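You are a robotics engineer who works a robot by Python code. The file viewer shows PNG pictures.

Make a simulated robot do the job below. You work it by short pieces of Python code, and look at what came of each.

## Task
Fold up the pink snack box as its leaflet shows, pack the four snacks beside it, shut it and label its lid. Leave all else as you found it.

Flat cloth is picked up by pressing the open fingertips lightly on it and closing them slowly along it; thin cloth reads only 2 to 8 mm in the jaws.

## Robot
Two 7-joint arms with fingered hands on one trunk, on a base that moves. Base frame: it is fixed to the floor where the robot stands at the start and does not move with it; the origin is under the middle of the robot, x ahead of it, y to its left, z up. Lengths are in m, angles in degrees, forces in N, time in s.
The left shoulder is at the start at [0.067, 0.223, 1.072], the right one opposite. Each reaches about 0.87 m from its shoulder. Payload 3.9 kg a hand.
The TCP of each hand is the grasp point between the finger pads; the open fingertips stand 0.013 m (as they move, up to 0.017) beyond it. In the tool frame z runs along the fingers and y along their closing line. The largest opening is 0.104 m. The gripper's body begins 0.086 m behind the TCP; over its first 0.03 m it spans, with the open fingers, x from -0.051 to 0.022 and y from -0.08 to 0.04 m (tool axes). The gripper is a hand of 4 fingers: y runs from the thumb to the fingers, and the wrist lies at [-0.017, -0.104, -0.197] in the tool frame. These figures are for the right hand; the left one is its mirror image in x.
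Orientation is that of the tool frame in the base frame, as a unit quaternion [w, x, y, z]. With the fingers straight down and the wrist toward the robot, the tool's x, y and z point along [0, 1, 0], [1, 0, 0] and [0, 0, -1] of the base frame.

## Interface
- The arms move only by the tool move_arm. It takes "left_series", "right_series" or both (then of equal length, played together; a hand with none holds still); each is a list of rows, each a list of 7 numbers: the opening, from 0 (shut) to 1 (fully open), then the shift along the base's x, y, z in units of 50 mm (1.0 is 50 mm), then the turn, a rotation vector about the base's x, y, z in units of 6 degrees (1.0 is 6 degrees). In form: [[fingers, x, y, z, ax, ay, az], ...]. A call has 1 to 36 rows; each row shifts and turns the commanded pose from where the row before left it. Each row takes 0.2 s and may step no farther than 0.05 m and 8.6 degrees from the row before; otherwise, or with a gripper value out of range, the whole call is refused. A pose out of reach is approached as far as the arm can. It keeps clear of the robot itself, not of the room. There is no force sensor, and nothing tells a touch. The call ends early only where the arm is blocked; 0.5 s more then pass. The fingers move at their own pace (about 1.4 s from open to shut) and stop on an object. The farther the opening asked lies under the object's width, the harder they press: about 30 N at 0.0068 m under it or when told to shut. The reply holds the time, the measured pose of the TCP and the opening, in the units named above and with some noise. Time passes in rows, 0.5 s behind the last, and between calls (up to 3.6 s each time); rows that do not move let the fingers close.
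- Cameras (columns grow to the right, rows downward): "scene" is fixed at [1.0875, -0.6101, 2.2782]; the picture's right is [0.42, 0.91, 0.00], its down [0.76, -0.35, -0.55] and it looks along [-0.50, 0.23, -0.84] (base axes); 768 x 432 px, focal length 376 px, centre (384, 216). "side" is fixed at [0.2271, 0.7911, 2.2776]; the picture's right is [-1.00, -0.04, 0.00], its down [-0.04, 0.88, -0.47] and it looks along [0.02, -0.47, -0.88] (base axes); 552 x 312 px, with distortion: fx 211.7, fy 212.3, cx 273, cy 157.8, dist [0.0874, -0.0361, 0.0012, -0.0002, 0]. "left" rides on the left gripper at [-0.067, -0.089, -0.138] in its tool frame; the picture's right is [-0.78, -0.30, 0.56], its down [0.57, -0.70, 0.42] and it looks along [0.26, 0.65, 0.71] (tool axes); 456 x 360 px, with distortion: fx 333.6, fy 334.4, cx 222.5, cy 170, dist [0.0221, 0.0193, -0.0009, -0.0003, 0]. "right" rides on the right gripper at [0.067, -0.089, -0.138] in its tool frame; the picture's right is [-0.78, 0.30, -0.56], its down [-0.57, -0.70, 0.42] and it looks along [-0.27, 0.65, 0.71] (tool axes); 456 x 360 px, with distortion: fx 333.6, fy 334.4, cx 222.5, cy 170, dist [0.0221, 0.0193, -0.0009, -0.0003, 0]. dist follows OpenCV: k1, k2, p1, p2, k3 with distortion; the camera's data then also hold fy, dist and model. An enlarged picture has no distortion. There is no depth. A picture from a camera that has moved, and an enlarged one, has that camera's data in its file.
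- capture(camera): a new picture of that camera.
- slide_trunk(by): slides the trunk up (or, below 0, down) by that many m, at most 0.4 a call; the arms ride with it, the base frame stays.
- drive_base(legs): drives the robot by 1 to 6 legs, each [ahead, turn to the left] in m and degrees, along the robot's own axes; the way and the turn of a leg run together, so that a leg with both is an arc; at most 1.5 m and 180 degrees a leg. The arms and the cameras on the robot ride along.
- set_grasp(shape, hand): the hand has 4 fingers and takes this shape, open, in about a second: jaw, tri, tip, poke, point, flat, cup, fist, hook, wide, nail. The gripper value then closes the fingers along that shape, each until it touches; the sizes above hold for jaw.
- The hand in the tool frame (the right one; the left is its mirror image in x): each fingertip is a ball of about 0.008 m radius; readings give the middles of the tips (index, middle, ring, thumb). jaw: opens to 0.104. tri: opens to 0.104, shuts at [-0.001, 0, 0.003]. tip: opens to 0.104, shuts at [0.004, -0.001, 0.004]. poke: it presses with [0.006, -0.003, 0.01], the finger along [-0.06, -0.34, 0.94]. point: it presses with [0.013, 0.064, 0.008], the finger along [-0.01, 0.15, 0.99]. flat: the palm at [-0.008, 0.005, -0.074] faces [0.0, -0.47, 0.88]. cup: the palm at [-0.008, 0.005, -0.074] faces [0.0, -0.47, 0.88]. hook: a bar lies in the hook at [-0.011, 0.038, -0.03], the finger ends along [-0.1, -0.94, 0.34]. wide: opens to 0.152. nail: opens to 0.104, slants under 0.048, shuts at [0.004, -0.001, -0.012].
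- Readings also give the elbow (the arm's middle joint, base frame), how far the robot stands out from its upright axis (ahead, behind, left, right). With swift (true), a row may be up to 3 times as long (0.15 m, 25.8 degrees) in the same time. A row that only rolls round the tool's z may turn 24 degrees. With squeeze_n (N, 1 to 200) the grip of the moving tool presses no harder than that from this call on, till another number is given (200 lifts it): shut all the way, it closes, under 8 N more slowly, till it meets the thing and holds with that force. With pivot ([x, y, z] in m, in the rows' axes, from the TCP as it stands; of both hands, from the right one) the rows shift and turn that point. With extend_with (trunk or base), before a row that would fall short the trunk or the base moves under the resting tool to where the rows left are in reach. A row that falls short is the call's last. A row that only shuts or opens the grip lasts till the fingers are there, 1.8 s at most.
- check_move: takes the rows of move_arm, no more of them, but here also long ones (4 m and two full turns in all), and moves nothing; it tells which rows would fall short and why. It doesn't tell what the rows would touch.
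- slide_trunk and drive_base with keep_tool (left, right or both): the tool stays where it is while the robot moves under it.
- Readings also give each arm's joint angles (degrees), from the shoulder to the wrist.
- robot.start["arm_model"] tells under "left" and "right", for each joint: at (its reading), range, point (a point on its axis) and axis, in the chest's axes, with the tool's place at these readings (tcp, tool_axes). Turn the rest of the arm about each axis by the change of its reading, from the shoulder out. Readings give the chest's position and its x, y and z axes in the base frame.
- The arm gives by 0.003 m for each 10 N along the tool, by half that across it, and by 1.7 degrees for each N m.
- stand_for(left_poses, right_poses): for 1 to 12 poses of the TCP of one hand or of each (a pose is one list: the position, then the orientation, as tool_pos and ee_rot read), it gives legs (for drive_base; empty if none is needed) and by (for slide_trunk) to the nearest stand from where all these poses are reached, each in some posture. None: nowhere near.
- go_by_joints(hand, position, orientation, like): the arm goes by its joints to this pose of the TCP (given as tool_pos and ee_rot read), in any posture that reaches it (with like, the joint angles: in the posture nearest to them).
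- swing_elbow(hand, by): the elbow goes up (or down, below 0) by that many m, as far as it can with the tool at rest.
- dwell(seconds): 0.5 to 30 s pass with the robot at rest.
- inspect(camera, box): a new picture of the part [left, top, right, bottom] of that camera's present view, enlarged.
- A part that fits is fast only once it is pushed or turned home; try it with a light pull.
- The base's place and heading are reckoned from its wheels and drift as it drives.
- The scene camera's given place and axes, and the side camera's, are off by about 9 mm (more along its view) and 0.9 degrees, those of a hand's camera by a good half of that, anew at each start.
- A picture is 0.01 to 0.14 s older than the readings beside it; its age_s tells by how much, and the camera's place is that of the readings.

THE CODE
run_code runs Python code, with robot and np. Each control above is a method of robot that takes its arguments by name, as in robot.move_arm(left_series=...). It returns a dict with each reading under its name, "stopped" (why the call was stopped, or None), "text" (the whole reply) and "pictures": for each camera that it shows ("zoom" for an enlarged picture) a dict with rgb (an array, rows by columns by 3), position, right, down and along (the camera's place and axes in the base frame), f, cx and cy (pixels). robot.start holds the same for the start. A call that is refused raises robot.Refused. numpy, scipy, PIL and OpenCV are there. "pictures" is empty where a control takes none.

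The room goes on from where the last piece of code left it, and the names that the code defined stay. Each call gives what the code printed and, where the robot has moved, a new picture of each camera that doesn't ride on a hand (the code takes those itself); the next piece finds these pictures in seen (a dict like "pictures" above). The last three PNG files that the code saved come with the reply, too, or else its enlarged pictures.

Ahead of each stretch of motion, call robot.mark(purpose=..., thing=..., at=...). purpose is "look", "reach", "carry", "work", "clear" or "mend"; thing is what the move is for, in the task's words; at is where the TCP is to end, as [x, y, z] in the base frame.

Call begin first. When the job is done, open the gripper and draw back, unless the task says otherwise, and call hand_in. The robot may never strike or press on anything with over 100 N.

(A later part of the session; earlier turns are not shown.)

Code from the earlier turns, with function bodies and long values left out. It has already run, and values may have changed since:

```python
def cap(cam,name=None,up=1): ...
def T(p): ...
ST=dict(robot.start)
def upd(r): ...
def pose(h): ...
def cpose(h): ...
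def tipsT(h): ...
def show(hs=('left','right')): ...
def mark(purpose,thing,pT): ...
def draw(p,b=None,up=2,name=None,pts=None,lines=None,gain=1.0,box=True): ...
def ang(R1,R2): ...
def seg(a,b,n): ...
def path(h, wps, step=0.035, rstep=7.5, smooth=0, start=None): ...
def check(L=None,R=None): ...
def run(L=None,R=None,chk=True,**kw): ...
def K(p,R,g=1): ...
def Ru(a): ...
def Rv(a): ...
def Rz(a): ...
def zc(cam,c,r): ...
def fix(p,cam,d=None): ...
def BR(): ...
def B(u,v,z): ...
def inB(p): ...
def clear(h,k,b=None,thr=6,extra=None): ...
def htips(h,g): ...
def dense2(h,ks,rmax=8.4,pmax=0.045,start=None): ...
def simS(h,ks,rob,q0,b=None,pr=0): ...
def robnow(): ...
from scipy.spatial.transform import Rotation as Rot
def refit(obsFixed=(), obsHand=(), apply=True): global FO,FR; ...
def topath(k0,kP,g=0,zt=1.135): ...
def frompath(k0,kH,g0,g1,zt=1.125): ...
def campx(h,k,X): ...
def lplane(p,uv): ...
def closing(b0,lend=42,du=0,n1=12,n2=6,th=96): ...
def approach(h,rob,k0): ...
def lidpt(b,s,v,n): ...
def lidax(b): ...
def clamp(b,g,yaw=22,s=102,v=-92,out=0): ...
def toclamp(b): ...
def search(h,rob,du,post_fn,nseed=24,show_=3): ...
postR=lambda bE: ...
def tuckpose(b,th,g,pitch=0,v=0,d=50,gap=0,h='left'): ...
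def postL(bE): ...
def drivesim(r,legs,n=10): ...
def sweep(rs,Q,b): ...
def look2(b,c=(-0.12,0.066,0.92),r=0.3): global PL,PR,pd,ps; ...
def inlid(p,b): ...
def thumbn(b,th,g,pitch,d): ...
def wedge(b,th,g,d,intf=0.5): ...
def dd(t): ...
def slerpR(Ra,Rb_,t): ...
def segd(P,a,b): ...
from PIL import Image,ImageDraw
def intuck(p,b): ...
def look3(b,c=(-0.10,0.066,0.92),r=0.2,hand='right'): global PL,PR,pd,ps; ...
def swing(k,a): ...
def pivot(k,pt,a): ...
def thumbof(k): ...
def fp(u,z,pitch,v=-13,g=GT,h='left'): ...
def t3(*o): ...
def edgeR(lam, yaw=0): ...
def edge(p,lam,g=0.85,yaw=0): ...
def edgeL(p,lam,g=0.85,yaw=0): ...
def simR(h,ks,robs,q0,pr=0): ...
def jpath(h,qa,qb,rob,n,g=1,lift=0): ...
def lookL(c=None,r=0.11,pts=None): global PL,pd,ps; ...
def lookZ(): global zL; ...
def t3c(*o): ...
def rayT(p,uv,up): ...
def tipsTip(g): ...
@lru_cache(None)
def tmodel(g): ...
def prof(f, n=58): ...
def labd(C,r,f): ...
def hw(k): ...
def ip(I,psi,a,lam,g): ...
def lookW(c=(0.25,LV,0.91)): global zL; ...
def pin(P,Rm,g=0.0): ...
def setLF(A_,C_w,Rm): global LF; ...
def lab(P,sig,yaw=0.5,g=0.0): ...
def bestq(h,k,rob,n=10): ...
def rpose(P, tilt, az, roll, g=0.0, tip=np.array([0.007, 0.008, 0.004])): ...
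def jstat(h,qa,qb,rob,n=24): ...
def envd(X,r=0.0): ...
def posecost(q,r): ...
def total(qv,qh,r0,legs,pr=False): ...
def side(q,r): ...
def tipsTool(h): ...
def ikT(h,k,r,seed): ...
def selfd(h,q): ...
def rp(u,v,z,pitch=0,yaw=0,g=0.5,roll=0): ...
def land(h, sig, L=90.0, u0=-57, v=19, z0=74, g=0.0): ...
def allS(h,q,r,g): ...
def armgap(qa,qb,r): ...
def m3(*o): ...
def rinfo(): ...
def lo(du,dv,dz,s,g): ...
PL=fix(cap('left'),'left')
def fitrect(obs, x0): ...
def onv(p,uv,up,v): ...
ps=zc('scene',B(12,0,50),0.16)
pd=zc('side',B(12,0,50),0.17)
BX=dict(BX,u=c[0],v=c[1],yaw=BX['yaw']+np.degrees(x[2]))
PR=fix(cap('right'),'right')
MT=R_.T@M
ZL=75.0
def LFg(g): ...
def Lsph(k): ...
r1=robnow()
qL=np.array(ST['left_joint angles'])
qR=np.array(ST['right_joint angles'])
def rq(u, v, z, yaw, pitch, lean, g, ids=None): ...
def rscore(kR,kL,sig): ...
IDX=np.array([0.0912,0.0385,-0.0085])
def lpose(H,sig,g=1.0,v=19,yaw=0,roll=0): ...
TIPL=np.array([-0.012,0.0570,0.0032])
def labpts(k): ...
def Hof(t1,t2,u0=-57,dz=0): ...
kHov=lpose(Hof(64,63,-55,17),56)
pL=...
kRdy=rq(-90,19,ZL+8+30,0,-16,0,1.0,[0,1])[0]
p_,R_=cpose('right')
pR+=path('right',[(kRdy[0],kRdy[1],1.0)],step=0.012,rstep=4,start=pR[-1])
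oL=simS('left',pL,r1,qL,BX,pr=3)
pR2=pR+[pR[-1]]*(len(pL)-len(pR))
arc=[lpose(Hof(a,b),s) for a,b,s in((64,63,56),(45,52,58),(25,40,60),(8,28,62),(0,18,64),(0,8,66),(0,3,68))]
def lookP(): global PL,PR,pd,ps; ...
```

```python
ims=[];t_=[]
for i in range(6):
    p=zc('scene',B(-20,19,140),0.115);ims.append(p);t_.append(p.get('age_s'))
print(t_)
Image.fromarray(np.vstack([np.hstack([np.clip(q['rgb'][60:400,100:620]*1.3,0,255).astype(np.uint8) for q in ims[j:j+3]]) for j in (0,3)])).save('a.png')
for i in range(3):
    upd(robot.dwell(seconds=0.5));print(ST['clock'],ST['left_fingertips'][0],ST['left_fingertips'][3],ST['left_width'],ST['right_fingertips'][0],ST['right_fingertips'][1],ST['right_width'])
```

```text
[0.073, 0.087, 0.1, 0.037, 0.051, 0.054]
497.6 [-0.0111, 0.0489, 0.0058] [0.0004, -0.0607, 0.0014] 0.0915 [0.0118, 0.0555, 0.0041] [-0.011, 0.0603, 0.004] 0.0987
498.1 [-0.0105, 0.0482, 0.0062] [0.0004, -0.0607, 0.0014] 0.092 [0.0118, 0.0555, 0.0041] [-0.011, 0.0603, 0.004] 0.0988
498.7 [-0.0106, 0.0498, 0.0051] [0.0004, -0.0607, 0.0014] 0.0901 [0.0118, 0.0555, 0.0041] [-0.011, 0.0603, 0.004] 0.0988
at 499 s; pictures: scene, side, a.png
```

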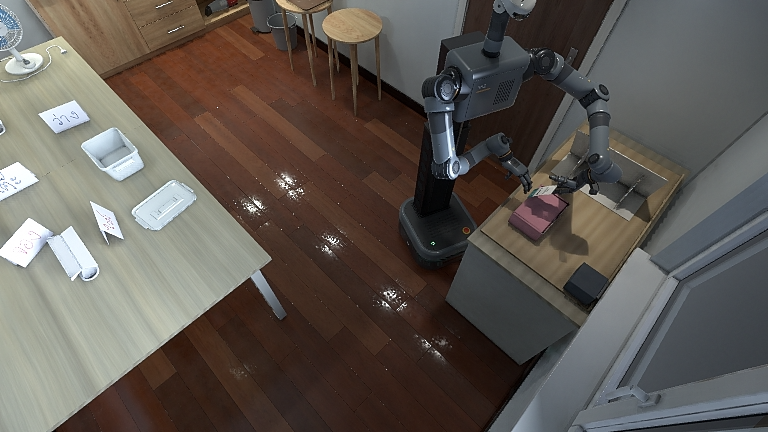

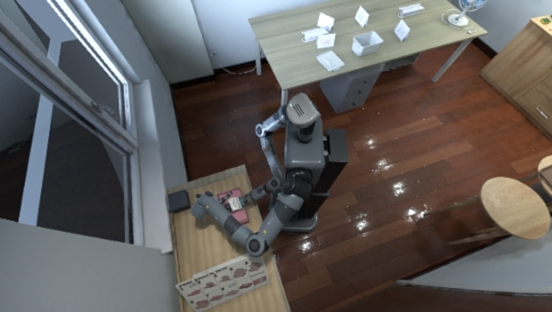

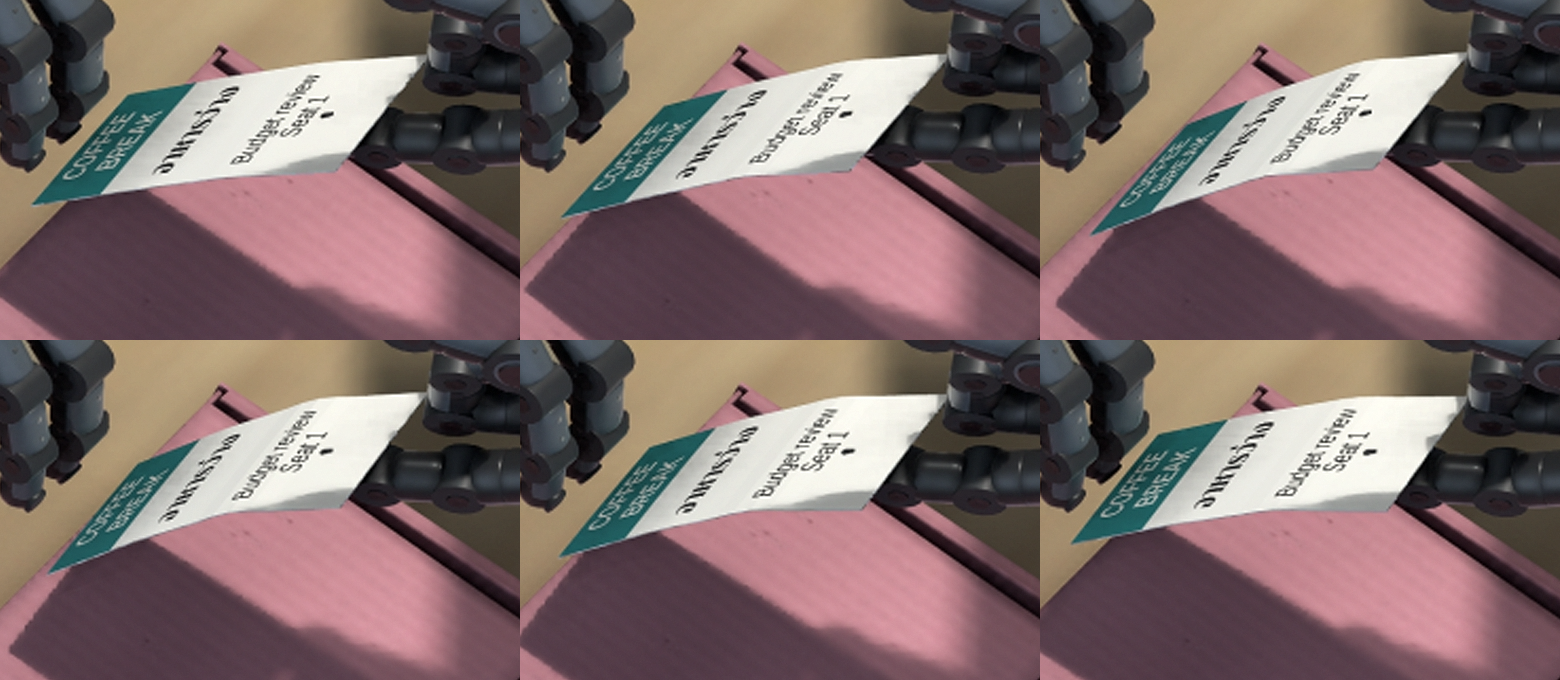

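```python
w1=m3((ps,(692,190),1.6),(pd,(527,149),2.2),(PR,(922,158),2.5));print('white -v',w1)
w2=m3((ps,(838,0),1.6),(PR,(727,28),2.5));print('white +v',w2)
h1=m3((ps,(510,204),1.6),(pd,(622,127),2.2));print('bend -v',h1)
print('spot',m3((ps,(674,98),1.6),(pd,(606,237),2.2),(PR,(809,148),2.5)))
print('teal -v',m3((ps,(207,291),1.6),(pd,(738,116),2.2)),'teal +v',m3((ps,(358,108),1.6),(pd,(807,306),2.2),(PR,(558,376),2.5)))
print('plan',np.round(inB(labpts((*pose('left'),1))),1),np.round(inB(np.array(tipsT('left'))[0]),1))
```

```text
white -v (array([  1.1, -17.4, 197.4]), [0.0004, 0.0009, 0.0011])
white +v (array([ -5.2,  56.8, 186.2]), [0.0001, 0.0001])
bend -v (array([-28.6, -24.2, 170.9]), [0.0022, 0.0022])
spot (array([-16.3,  16.3, 179.6]), [0.0, 0.0009, 0.0009])
teal -v (array([-68.1, -36. , 110.2]), [0.0001, 0.0001]) teal +v (array([-73.9,  39. ,  99.4]), [0.0005, 0.0005, 0.0004])
plan [[ -0.2 -19.8 190.3]
 [ -0.4  56.2 190.3]
 [-63.7 -20.1  95.7]
 [-63.9  55.9  95.6]] [ -9.5  16.4 172.9]
at 499 s; pictures: none, as the robot has not moved
```

```python
p_,R_=cpose('left')
print(run(L=[K(p_+[0.001,0,-0.001],R_,1.0),K(p_+[0.002,0,-0.002],R_,1.0)],squeeze_n=200));print(ST['left_fingertips'][0],ST['left_width'])
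ims=[zc('scene',B(-20,19,140),0.115) for i in range(6)]
lookP()
Image.fromarray(np.vstack([np.hstack([np.clip(q['rgb'][60:400,100:620]*1.3,0,255).astype(np.uint8) for q in ims[j:j+3]]) for j in (0,3)])).save('c.png')
```

```text
True
[-0.0106, 0.0498, 0.0051] 0.0923
at 504 s; pictures: scene, side, a.png, b.png, c.png
```

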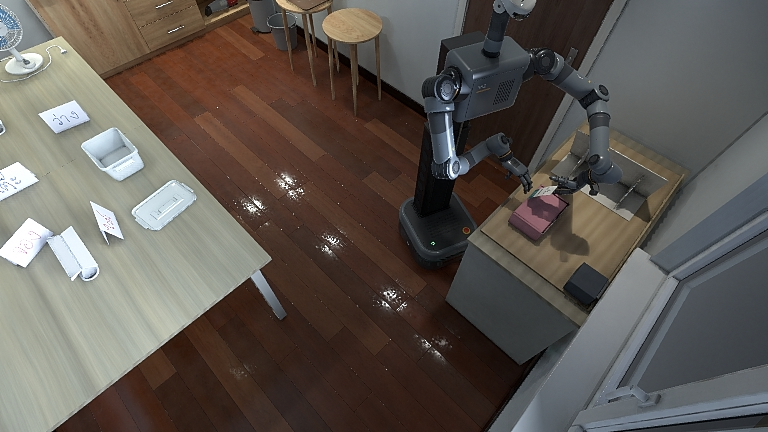

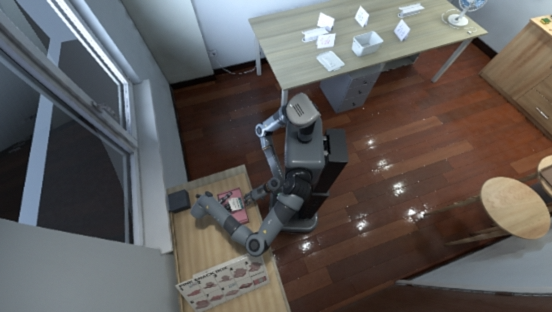

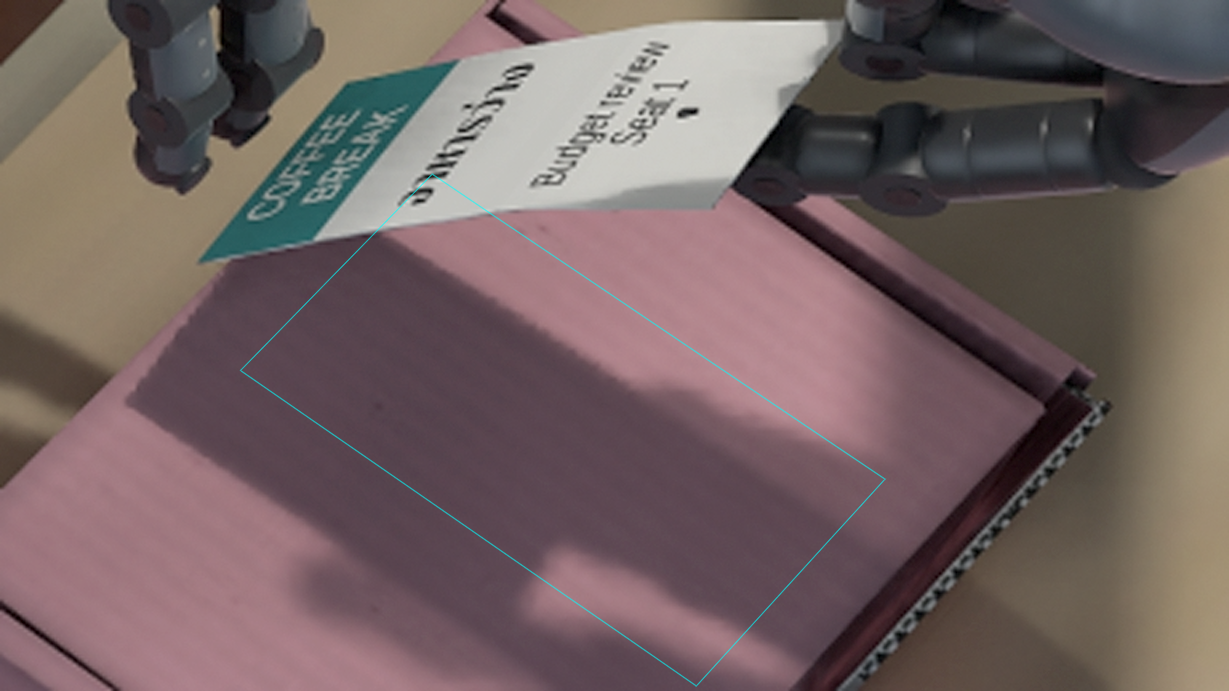

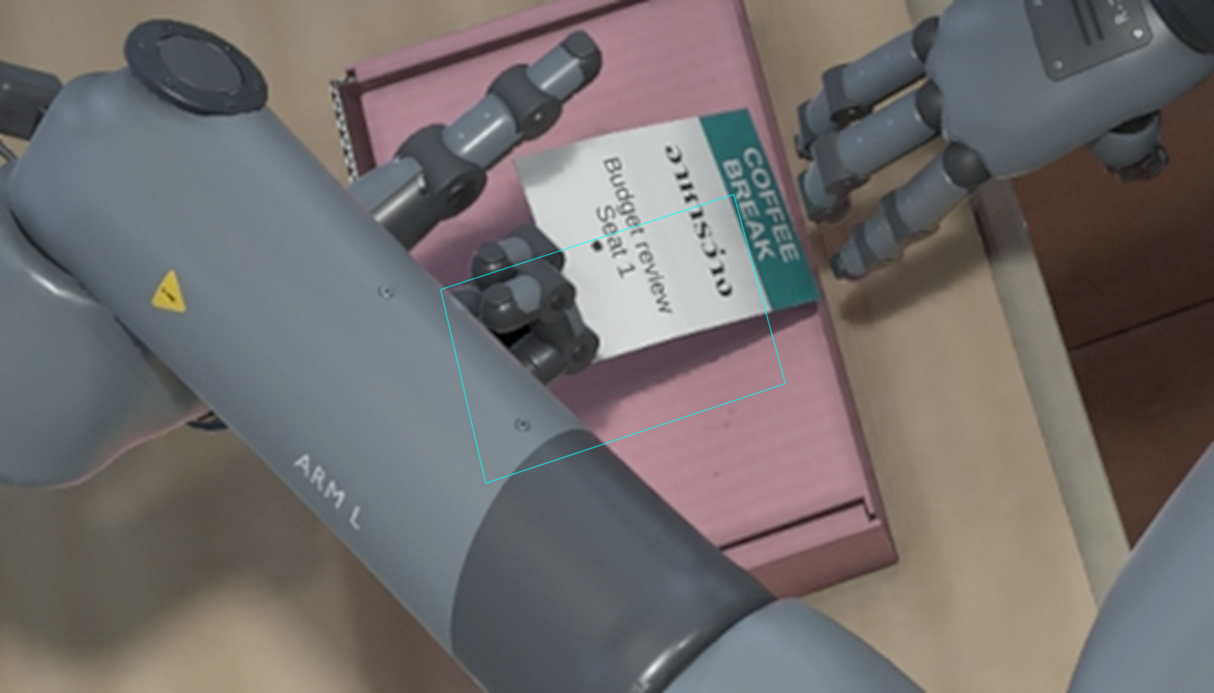

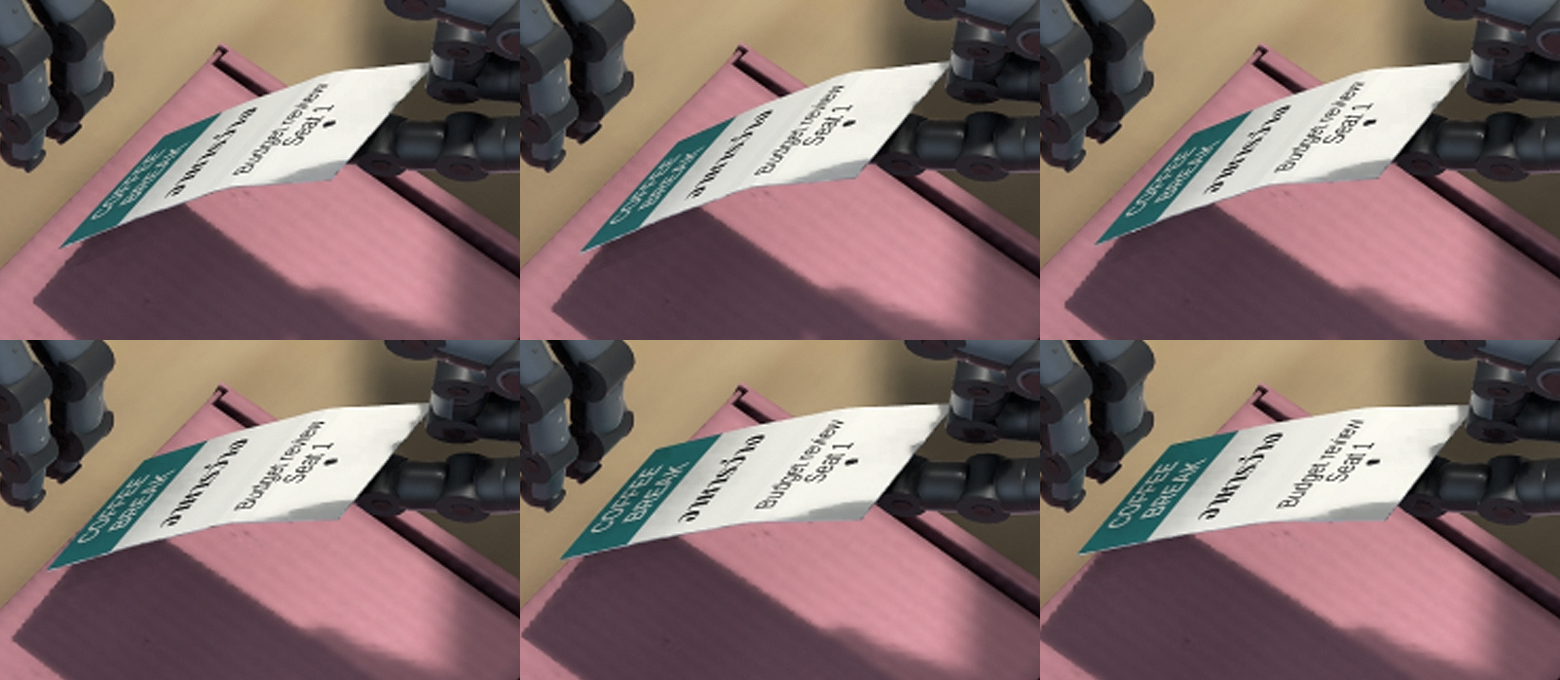

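```python
Mw0=BR()@np.c_[[0.75,0.17,0.64],[-0.083,0.985,-0.149],[0,0,0]];Mw0[:,0]-=Mw0[:,1]*(Mw0[:,0]@Mw0[:,1]);Mw0[:,0]/=np.linalg.norm(Mw0[:,0]);Mw0[:,1]/=np.linalg.norm(Mw0[:,1]);Mw0[:,2]=np.cross(Mw0[:,0],Mw0[:,1])
obs=[(ps,(0.114,0),(714,209),1.6),(ps,(0.114,0.076),(843,20),1.6),(ps,(0.076,0),(525,211),1.6),(ps,(0.076,0.076),(678,20),1.6),(pd,(0.114,0),(515,160),2.2),(pd,(0.076,0),(612,134),2.2)]
c3,M3=fitrect(obs,(B(2,-17,195)-Mw0[:,0]*0.114,Mw0));print(np.round(BR().T@M3,2))
p_,R_=pose('left');MTn=R_.T@M3;print('turn in tool',np.round(np.degrees(Rot.from_matrix(MTn@MT.T).as_rotvec()),1))
ti=p_+R_@np.array([-0.0106,0.0495,0.0053]);print('index in label',np.round((ti-c3)@M3*1000,1))
sp=t3((ps,(688,113),1.6),(pd,(597,246),2.2));print('spot',np.round((sp[0]-c3)@M3*1000,1),sp[1])
H=c3+M3@np.array([0.076,0.038,0]);print('H',np.round(inB(H),1))
# swing of the teal -v corner in the six pictures, on the plane through the label's -v edge
n=M3[:,1]
for q,uv in zip(ims,((60,247),(581-520,253),(1095-1040,243),(49,570-340),(561-520,558-340),(1079-1040,553-340))):
    o=T(q['position']);d=rayT(q,(uv[0]+100,uv[1]+60),1);X=o+d*((c3-o)@n)/(d@n);v=X-(H-0.038*n);print(np.round(inB(X),1),'len %.1f'%(np.linalg.norm(v)*1000),'droop %.0f'%np.degrees(np.arctan2(-v@M3[:,2],-v@M3[:,0])))
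```

```text
res [1.3 1.7 1.2 1.6 0.3 2.4]
[[ 0.79 -0.08 -0.61]
 [ 0.16  0.99  0.07]
 [ 0.59 -0.15  0.79]]
turn in tool [21.1  2.4  0.3]
index in label [97.  38.2 -7.1]
spot [95.4 37.2  0.4] [0.0001, 0.0001]
H [-27.6  14.7 165.6]
[-60.3 -35.5 107.5] len 74.3 droop 23
[-59.  -35.7 105.5] len 75.4 droop 25
[-62.5 -35.6 107.9] len 75.0 droop 22
[-66.5 -35.4 111.6] len 74.2 droop 18
[-71.  -35.4 114.3] len 74.6 droop 14
[-72.4 -35.3 115.8] len 74.5 droop 12
at 504 s; pictures: none, as the robot has not moved
```

```python
MTold=MT.copy();MT=MTn;IDX=np.array([0.0965,0.038,-0.0073]);TIPL=np.array([-0.0106,0.0495,0.0053])
r1=robnow();qL=np.array(ST['left_joint angles']);qR=np.array(ST['right_joint angles'])
for sig in (50,55,60,66):
  kL=lpose((19,ZL+1),sig);C,r,N=Lsph(kL);Cb=inB(C);o=simS('left',dense2('left',[kL]),r1,qL,BX)[-1]
  print(sig,'thumb',np.round(Cb[N.index('thumbtip')]-[0,0,ZL]),'idx',np.round(inB(kL[0]+kL[1]@TIPL)-[0,0,ZL]),np.round(o[0]).astype(int),round(o[2][0]*1000))
  for pitch in (-16,-24):
    print('    ',pitch,[rscore(rq(u,19,ZL+8,0,pitch,0,1.0,[0,1])[0],kL,sig) for u in(-6,2)])
```

```text
50 thumb [ -7. -25. 101.] idx [38. 19. 12.] [ 40  48 -56  88  80 -94  94] 115
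     -16 [(35, 'ring0/thumbtip', np.float64(6.9), 17), (27, 'idxtip/idxtip', np.float64(6.9), 10)]
     -24 [(35, 'midtip/idxtip', np.float64(6.4), 17), (28, 'idxtip/idxtip', np.float64(6.4), 10)]
55 thumb [-15. -25.  99.] idx [37. 19. 14.] [ 38  51 -57  94  76 -92  98] 114
     -16 [(27, 'ring0/thumbtip', np.float64(6.9), 17), (21, 'ring0/thumbtip', np.float64(6.9), 10)]
     -24 [(35, 'midtip/idxtip', np.float64(6.4), 17), (27, 'idxtip/idxtip', np.float64(6.4), 10)]
60 thumb [-24. -25.  95.] idx [36. 19. 15.] [ 37  54 -57 100  71 -89 102] 114
     -16 [(19, 'ring0/thumbtip', np.float64(6.9), 17), (13, 'ring0/thumbtip', np.float64(6.9), 10)]
     -24 [(28, 'ring0/thumbtip', np.float64(6.4), 17), (24, 'ring0/thumbtip', np.float64(6.4), 10)]
66 thumb [-33. -25.  90.] idx [34. 19. 17.] [ 34  56 -59 107  64 -86 107] 115
     -16 [(8, 'ring0/thumbtip', np.float64(6.9), 17), (4, 'ring0/thumbtip', np.float64(6.9), 10)]
     -24 [(19, 'ring0/thumbtip', np.float64(6.4), 17), (14, 'ring0/thumbtip', np.float64(6.4), 10)]
at 504 s; pictures: none, as the robot has not moved
```

```python
kH2=lpose((-29,ZL+69+10),45)
print(ang(cpose('left')[1],kH2[1]),np.round((kH2[0]-cpose('left')[0])*1000))
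def lseg(H0,M0,H1,M1,n):
    out=[]
    for t in (1-np.cos(np.pi*np.arange(1,n+1)/n))/2:
        Mw=slerpR(M0,M1,t);Hh=H0+(H1-H0)*t;Rm=Mw@MT.T;out.append(K(Hh+Mw@(IDX-[0.076,0.038,0])-Rm@TIPL,Rm,1.0))
    return out
def HM(k): Mw=k[1]@MT;return k[0]+k[1]@TIPL-Mw@(IDX-[0.076,0.038,0]),Mw
pL=lseg(*HM(cpose('left')),*HM(kH2),7)
kRdy=rq(-92,19,ZL+8+24,0,-22,0,1.0,[0,1])[0]
pR=seg((*cpose('right'),1.0),kRdy,5);print([clear('right',k,thr=10) for k in pR])
mark('mend','label',kH2[0])
print(run(L=pL,R=pR));print(ST['left_fingertips'][0],ST['left_width']);rinfo()
ims=[zc('scene',B(-20,19,120),0.115) for i in range(6)]
lookP()
Image.fromarray(np.vstack([np.hstack([np.clip(q['rgb'][60:400,100:620]*1.3,0,255).astype(np.uint8) for q in ims[j:j+3]]) for j in (0,3)])).save('c.png')
```

```text
12.587255907633898 [ -9.  -5. -12.]
[[], [], [], [], []]
True
[-0.011, 0.0473, 0.0052] 0.0901
R err [-0.6  1.1  0.4] rot [ 0.1 -0.  -0.1] tips box [[-95.0, 31.3, 107.4], [-91.9, 8.3, 107.4], [-93.6, -15.5, 111.2], [-204.6, 19.5, 65.0]] tool [[12.0, 57.4, 2.8], [-11.0, 60.3, 4.0], [-34.8, 60.2, -0.2], [-0.1, -60.1, 1.0]]
at 507 s; pictures: scene, side, a.png, b.png, c.png
```

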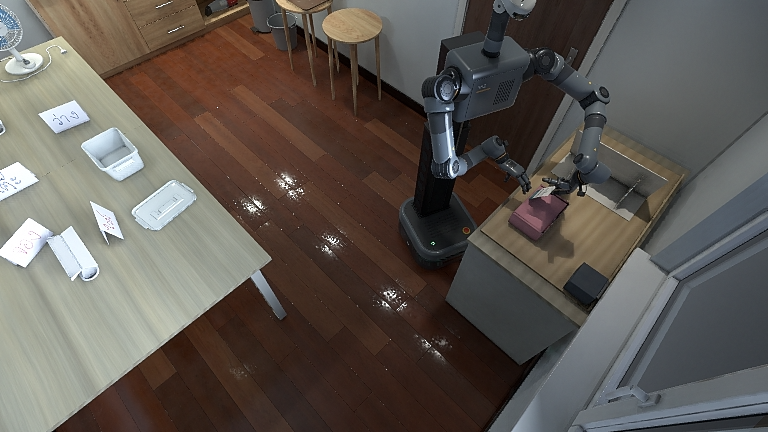

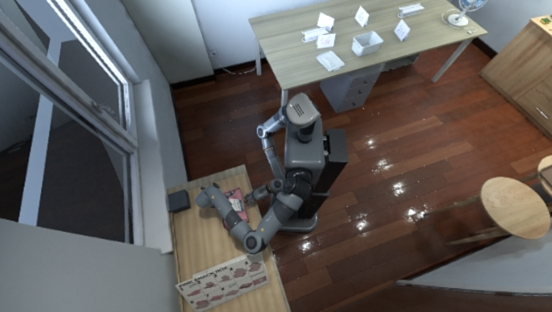

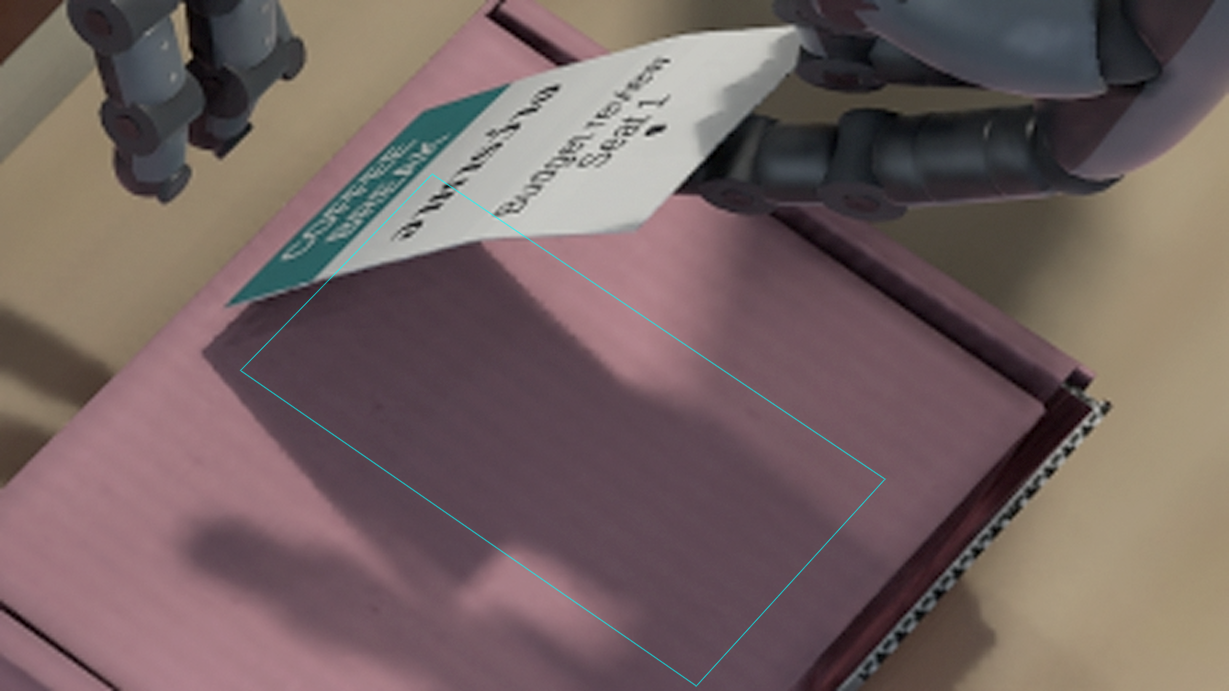

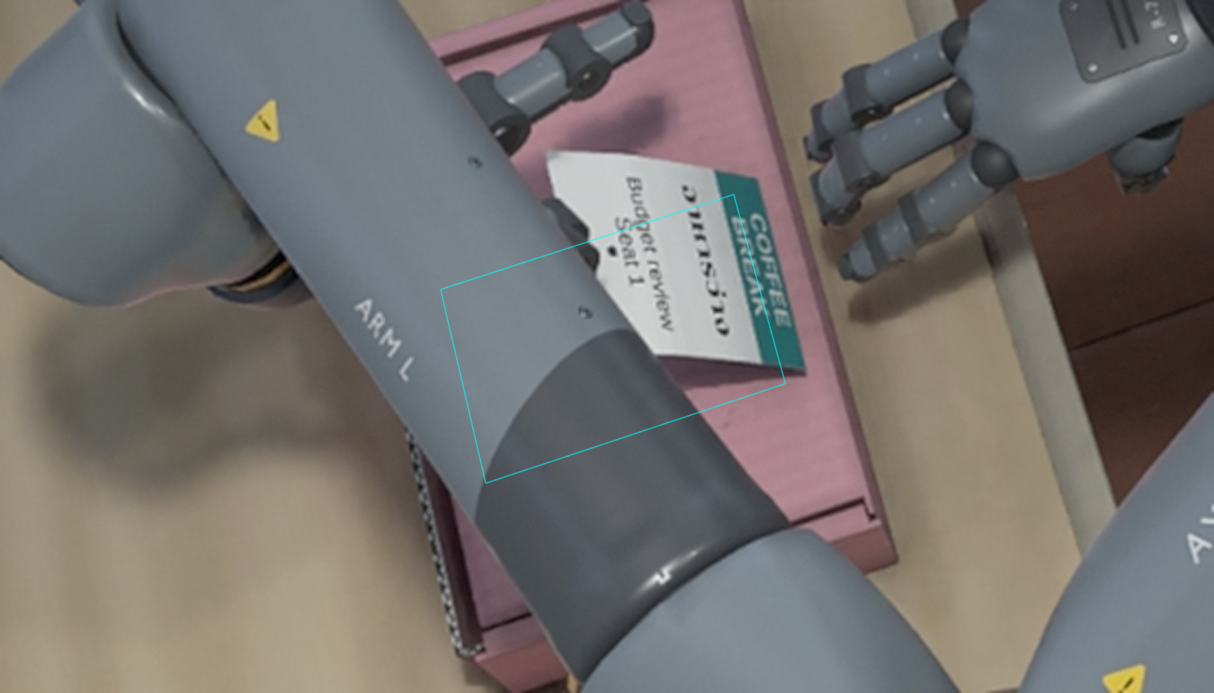

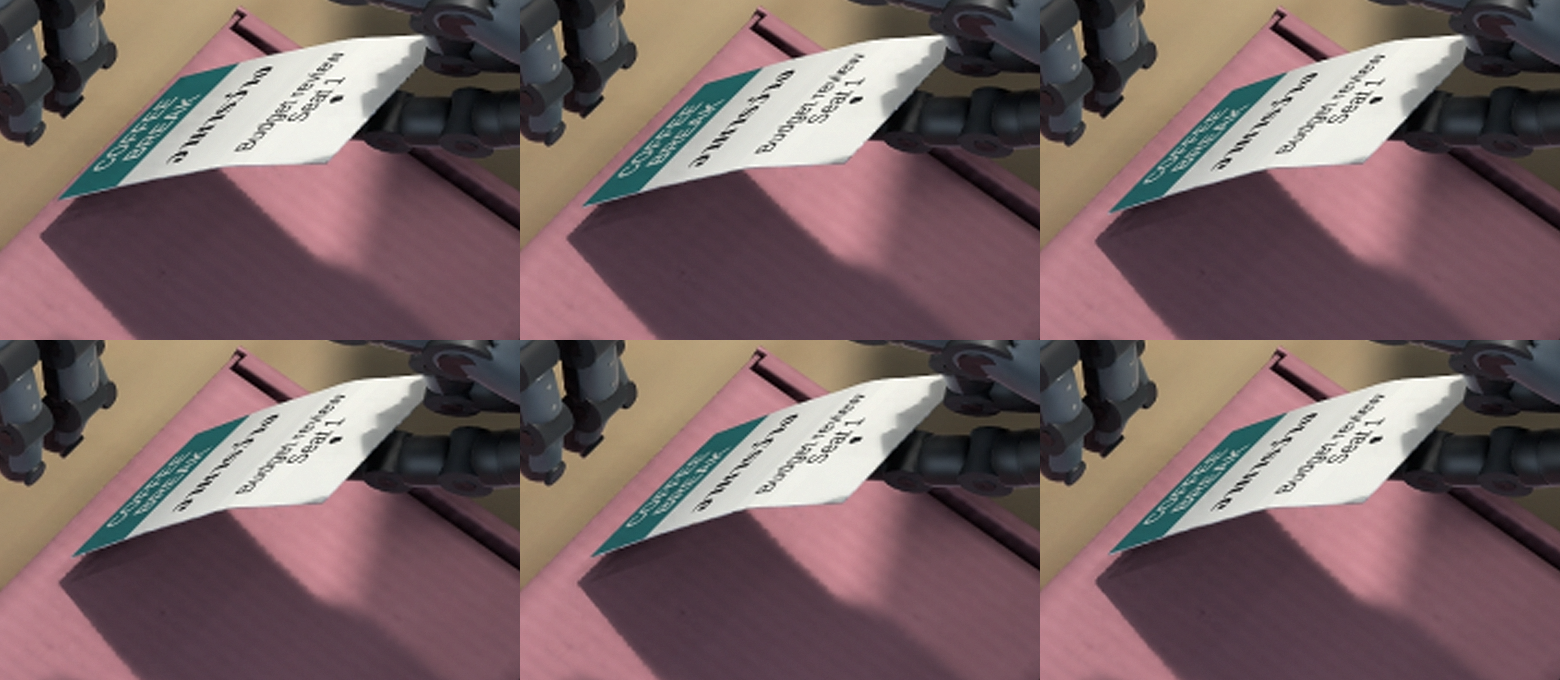

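```python
print('teal -v',m3((ps,(226,305),1.6),(pd,(757,178),2.2)),'teal +v',m3((ps,(426,111),1.6),(pd,(805,372),2.2)))
print('white -v',m3((ps,(637,230),1.6),(pd,(547,151),2.2)),'bend -v',m3((ps,(487,238),1.6),(pd,(636,153),2.2)),'spot',m3((ps,(657,130),1.6),(pd,(612,251),2.2)))
H0,Mw0=HM((*pose('left'),1))
obs=[(ps,(0.114,0),(637,230),1.6),(ps,(0.114,0.076),(800,26),1.6),(ps,(0.076,0),(487,238),1.6),(ps,(0.076,0.076),(690,34),1.6),(pd,(0.114,0),(547,151),2.2),(pd,(0.076,0),(636,153),2.2)]
c3,M3=fitrect(obs,(H0-Mw0@np.array([0.076,0.038,0]),Mw0));print(np.round(BR().T@M3,3),'H',np.round(inB(c3+M3@np.array([0.076,0.038,0])),1),'plan',np.round(inB(H0),1))
```

```text
teal -v (array([-67.3, -17.7,  88.3]), [0.0005, 0.0005]) teal +v (array([-65.6,  59. ,  88.3]), [0.0003, 0.0003])
white -v (array([ -3.7, -20.6, 181.7]), [0.0006, 0.0006]) bend -v (array([-29.6, -19.4, 153.2]), [0.0022, 0.0022]) spot (array([-16.1,  17.3, 168. ]), [0.0002, 0.0002])
res [1.5 5.5 2.4 3.4 0.6 2.4]
[[ 0.649  0.002 -0.761]
 [-0.007  1.    -0.003]
 [ 0.76   0.007  0.649]] H [-29.2  17.8 152.3] plan [-28.   19.4 153. ]
at 507 s; pictures: none, as the robot has not moved
```

```python
VV=19.0
pL=[lpose((-25.5,ZL+75),45,v=VV),lpose((-22.5,ZL+71),45,v=VV),lpose((-20.5,ZL+67),45.5,v=VV)]+[lpose(Hof(a,b,-56.2),s,v=VV) for a,b,s in((56,57,46),(49,52,47),(41,47,48.5),(32,41,50),(22,35,51.5),(12,29,53),(4,23,54.5),(0,16,56),(0,9,57),(0,5,57.5))]
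kP0=rq(-41,19,ZL+8+9,0,-22,0,1.0,[0,1])[0]
pR=[(*cpose('right'),1.0)]*8+path('right',[(kP0[0]+[-0.012,0,0.007],kP0[1],1.0),(kP0[0],kP0[1],1.0)],step=0.0135,smooth=1)
print(len(pL),len(pR),[np.round(inB(HM(k)[0])[[0,2]],1).tolist() for k in pL])
mark('mend','label',pL[-1][0])
print(run(L=pL,R=pR));show(('left',));print(ST['left_fingertips'][0],np.round(inB(np.array(tipsT('left'))[0]),1));rinfo()
lookP()
```

```text
13 13 [[-25.5, 150.0], [-22.5, 146.0], [-20.5, 142.0], [-14.3, 138.4], [-7.9, 133.6], [-1.6, 127.7], [4.7, 120.1], [10.2, 111.0], [14.2, 101.3], [16.7, 92.5], [18.3, 85.5], [19.3, 80.9], [19.7, 78.3]]
True
t 509.7 stopped None robot [0.0578, 0.2532, -0.2] chest [0.0556, 0.2536, 1.3795]
left tip p [-0.1112  0.0699  0.9456] err mm [-0.5  0.7 -1. ] rot err [-0.   0.1 -0. ] w 0.0896 q [38.0, 52.8, -57.6, 97.4, 74.1, -90.0, 100.2] elb [-0.22  0.36  1.25]
   tips [[-83.7, 83.1, 903.5], [-85.4, 88.3, 981.5], [-90.6, 104.3, 993.1], [-142.9, 40.5, 988.3]]
[-0.012, 0.0504, 0.0049] [37.7 19.  90. ]
R err [ 0.1  3.1 -0.3] rot [ 0.1 -0.  -0.2] tips box [[-43.2, 33.2, 91.7], [-40.1, 10.2, 91.7], [-41.9, -13.6, 95.4], [-152.9, 21.6, 49.4]] tool [[12.0, 57.4, 2.8], [-11.0, 60.3, 4.0], [-34.8, 60.2, -0.2], [-0.1, -60.1, 1.0]]
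at 510 s; pictures: scene, side, a.png, b.png, c.png
```

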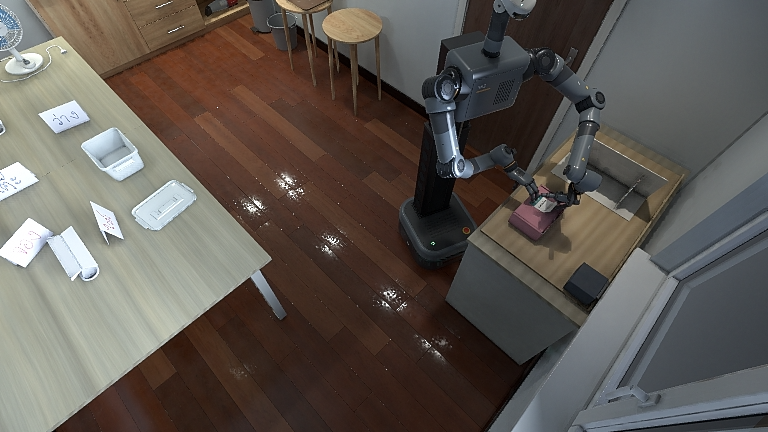

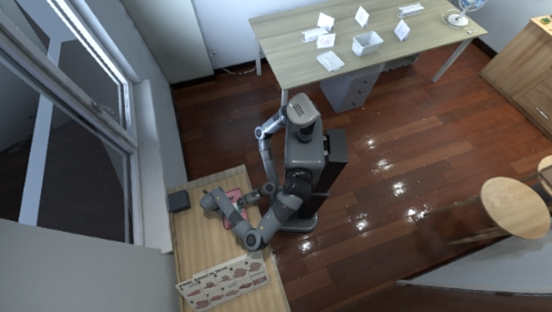

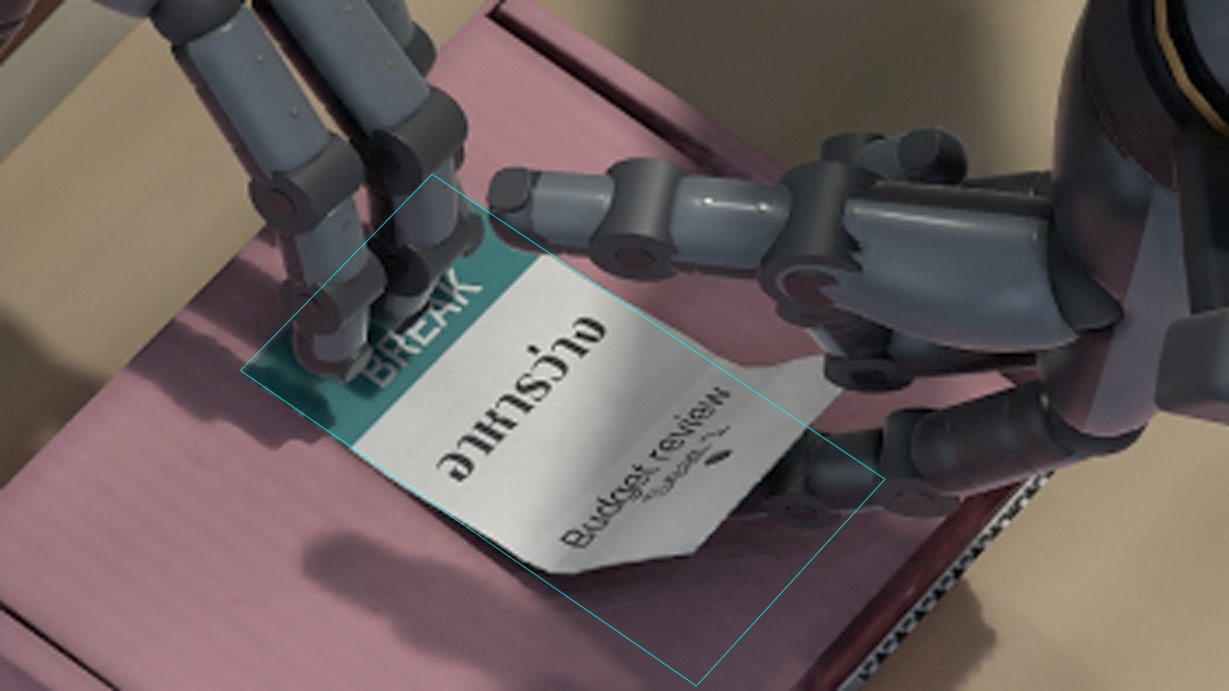

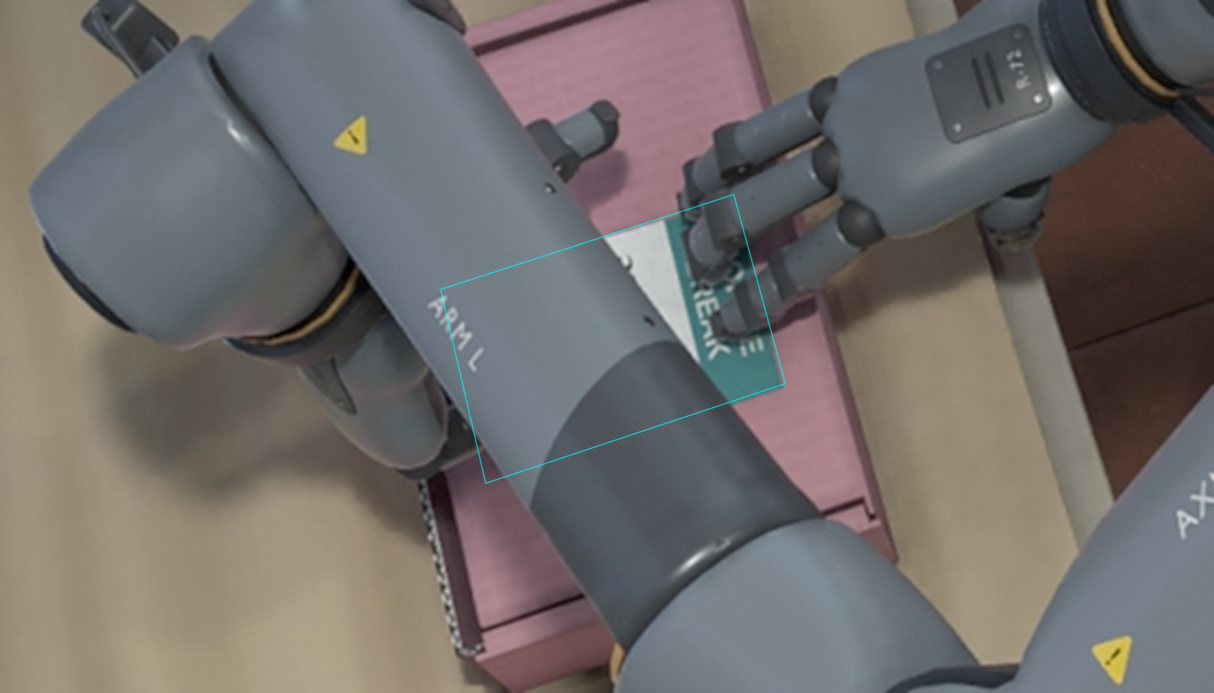

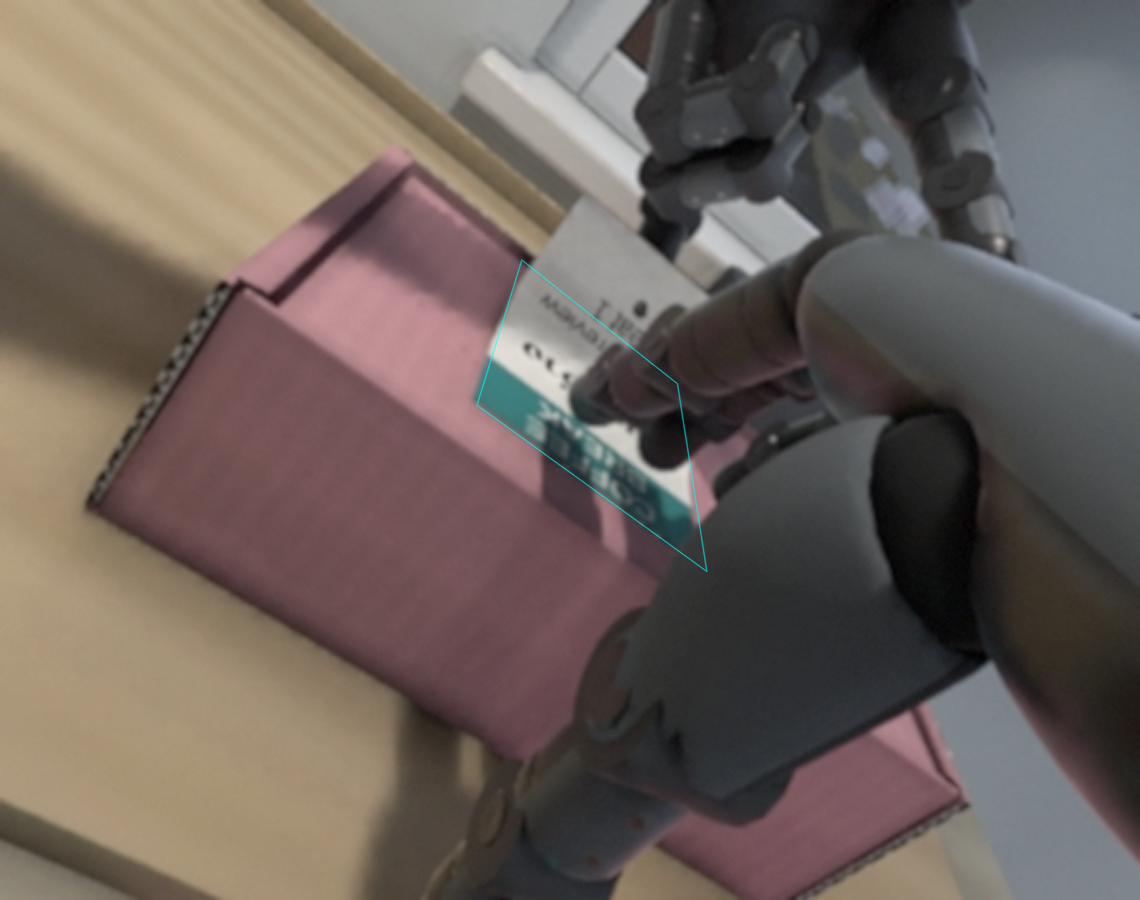

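```python
def rr(u,h,v=16.5,pitch=-22): return rq(u,v,ZL+8+h,0,pitch,0,1.0,[0,1])[0]
ks=[rr(-38,3),rr(-37,-2),rr(-37,-5),rr(-37,-5)]
mark('work','label on the lid',ks[-1][0])
print(run(R=ks));rinfo()
ks=[rr(-36,2),rr(-26,7),rr(-11,8),rr(-1,6),rr(1,1),rr(1,-3),rr(1,-5.5),rr(1,-5.5)]
print([clear('right',k,thr=3) for k in ks[-1:]])
mark('work','label on the lid',ks[-1][0])
print(run(R=ks));rinfo();print(ST['left_fingertips'][0],np.round(inB(np.array(tipsT('left'))[0]),1))
lookP()
```

```text
True
R err [-0.4  2.8  1.3] rot [ 0.3 -0.5 -0.1] tips box [[-39.9, 30.5, 79.8], [-36.8, 7.5, 79.7], [-38.6, -16.3, 83.4], [-149.2, 18.9, 36.5]] tool [[12.0, 57.4, 2.8], [-11.0, 60.3, 4.0], [-34.8, 60.2, -0.2], [-0.1, -60.1, 1.0]]
[['lid/midtip -5']]
True
R err [-1.   3.3  1.4] rot [ 0.2 -0.7 -0.2] tips box [[-0.8, 30.9, 80.9], [1.5, 8.2, 81.3], [-1.3, -15.8, 83.3], [-111.7, 19.4, 35.9]] tool [[11.9, 59.5, 2.3], [-10.8, 61.9, 2.7], [-34.8, 60.2, -0.2], [-0.1, -60.1, 1.0]]
[-0.0112, 0.049, 0.0046] [36.7 19.  92.7]
at 514 s; pictures: scene, side, a.png, b.png, c.png
```

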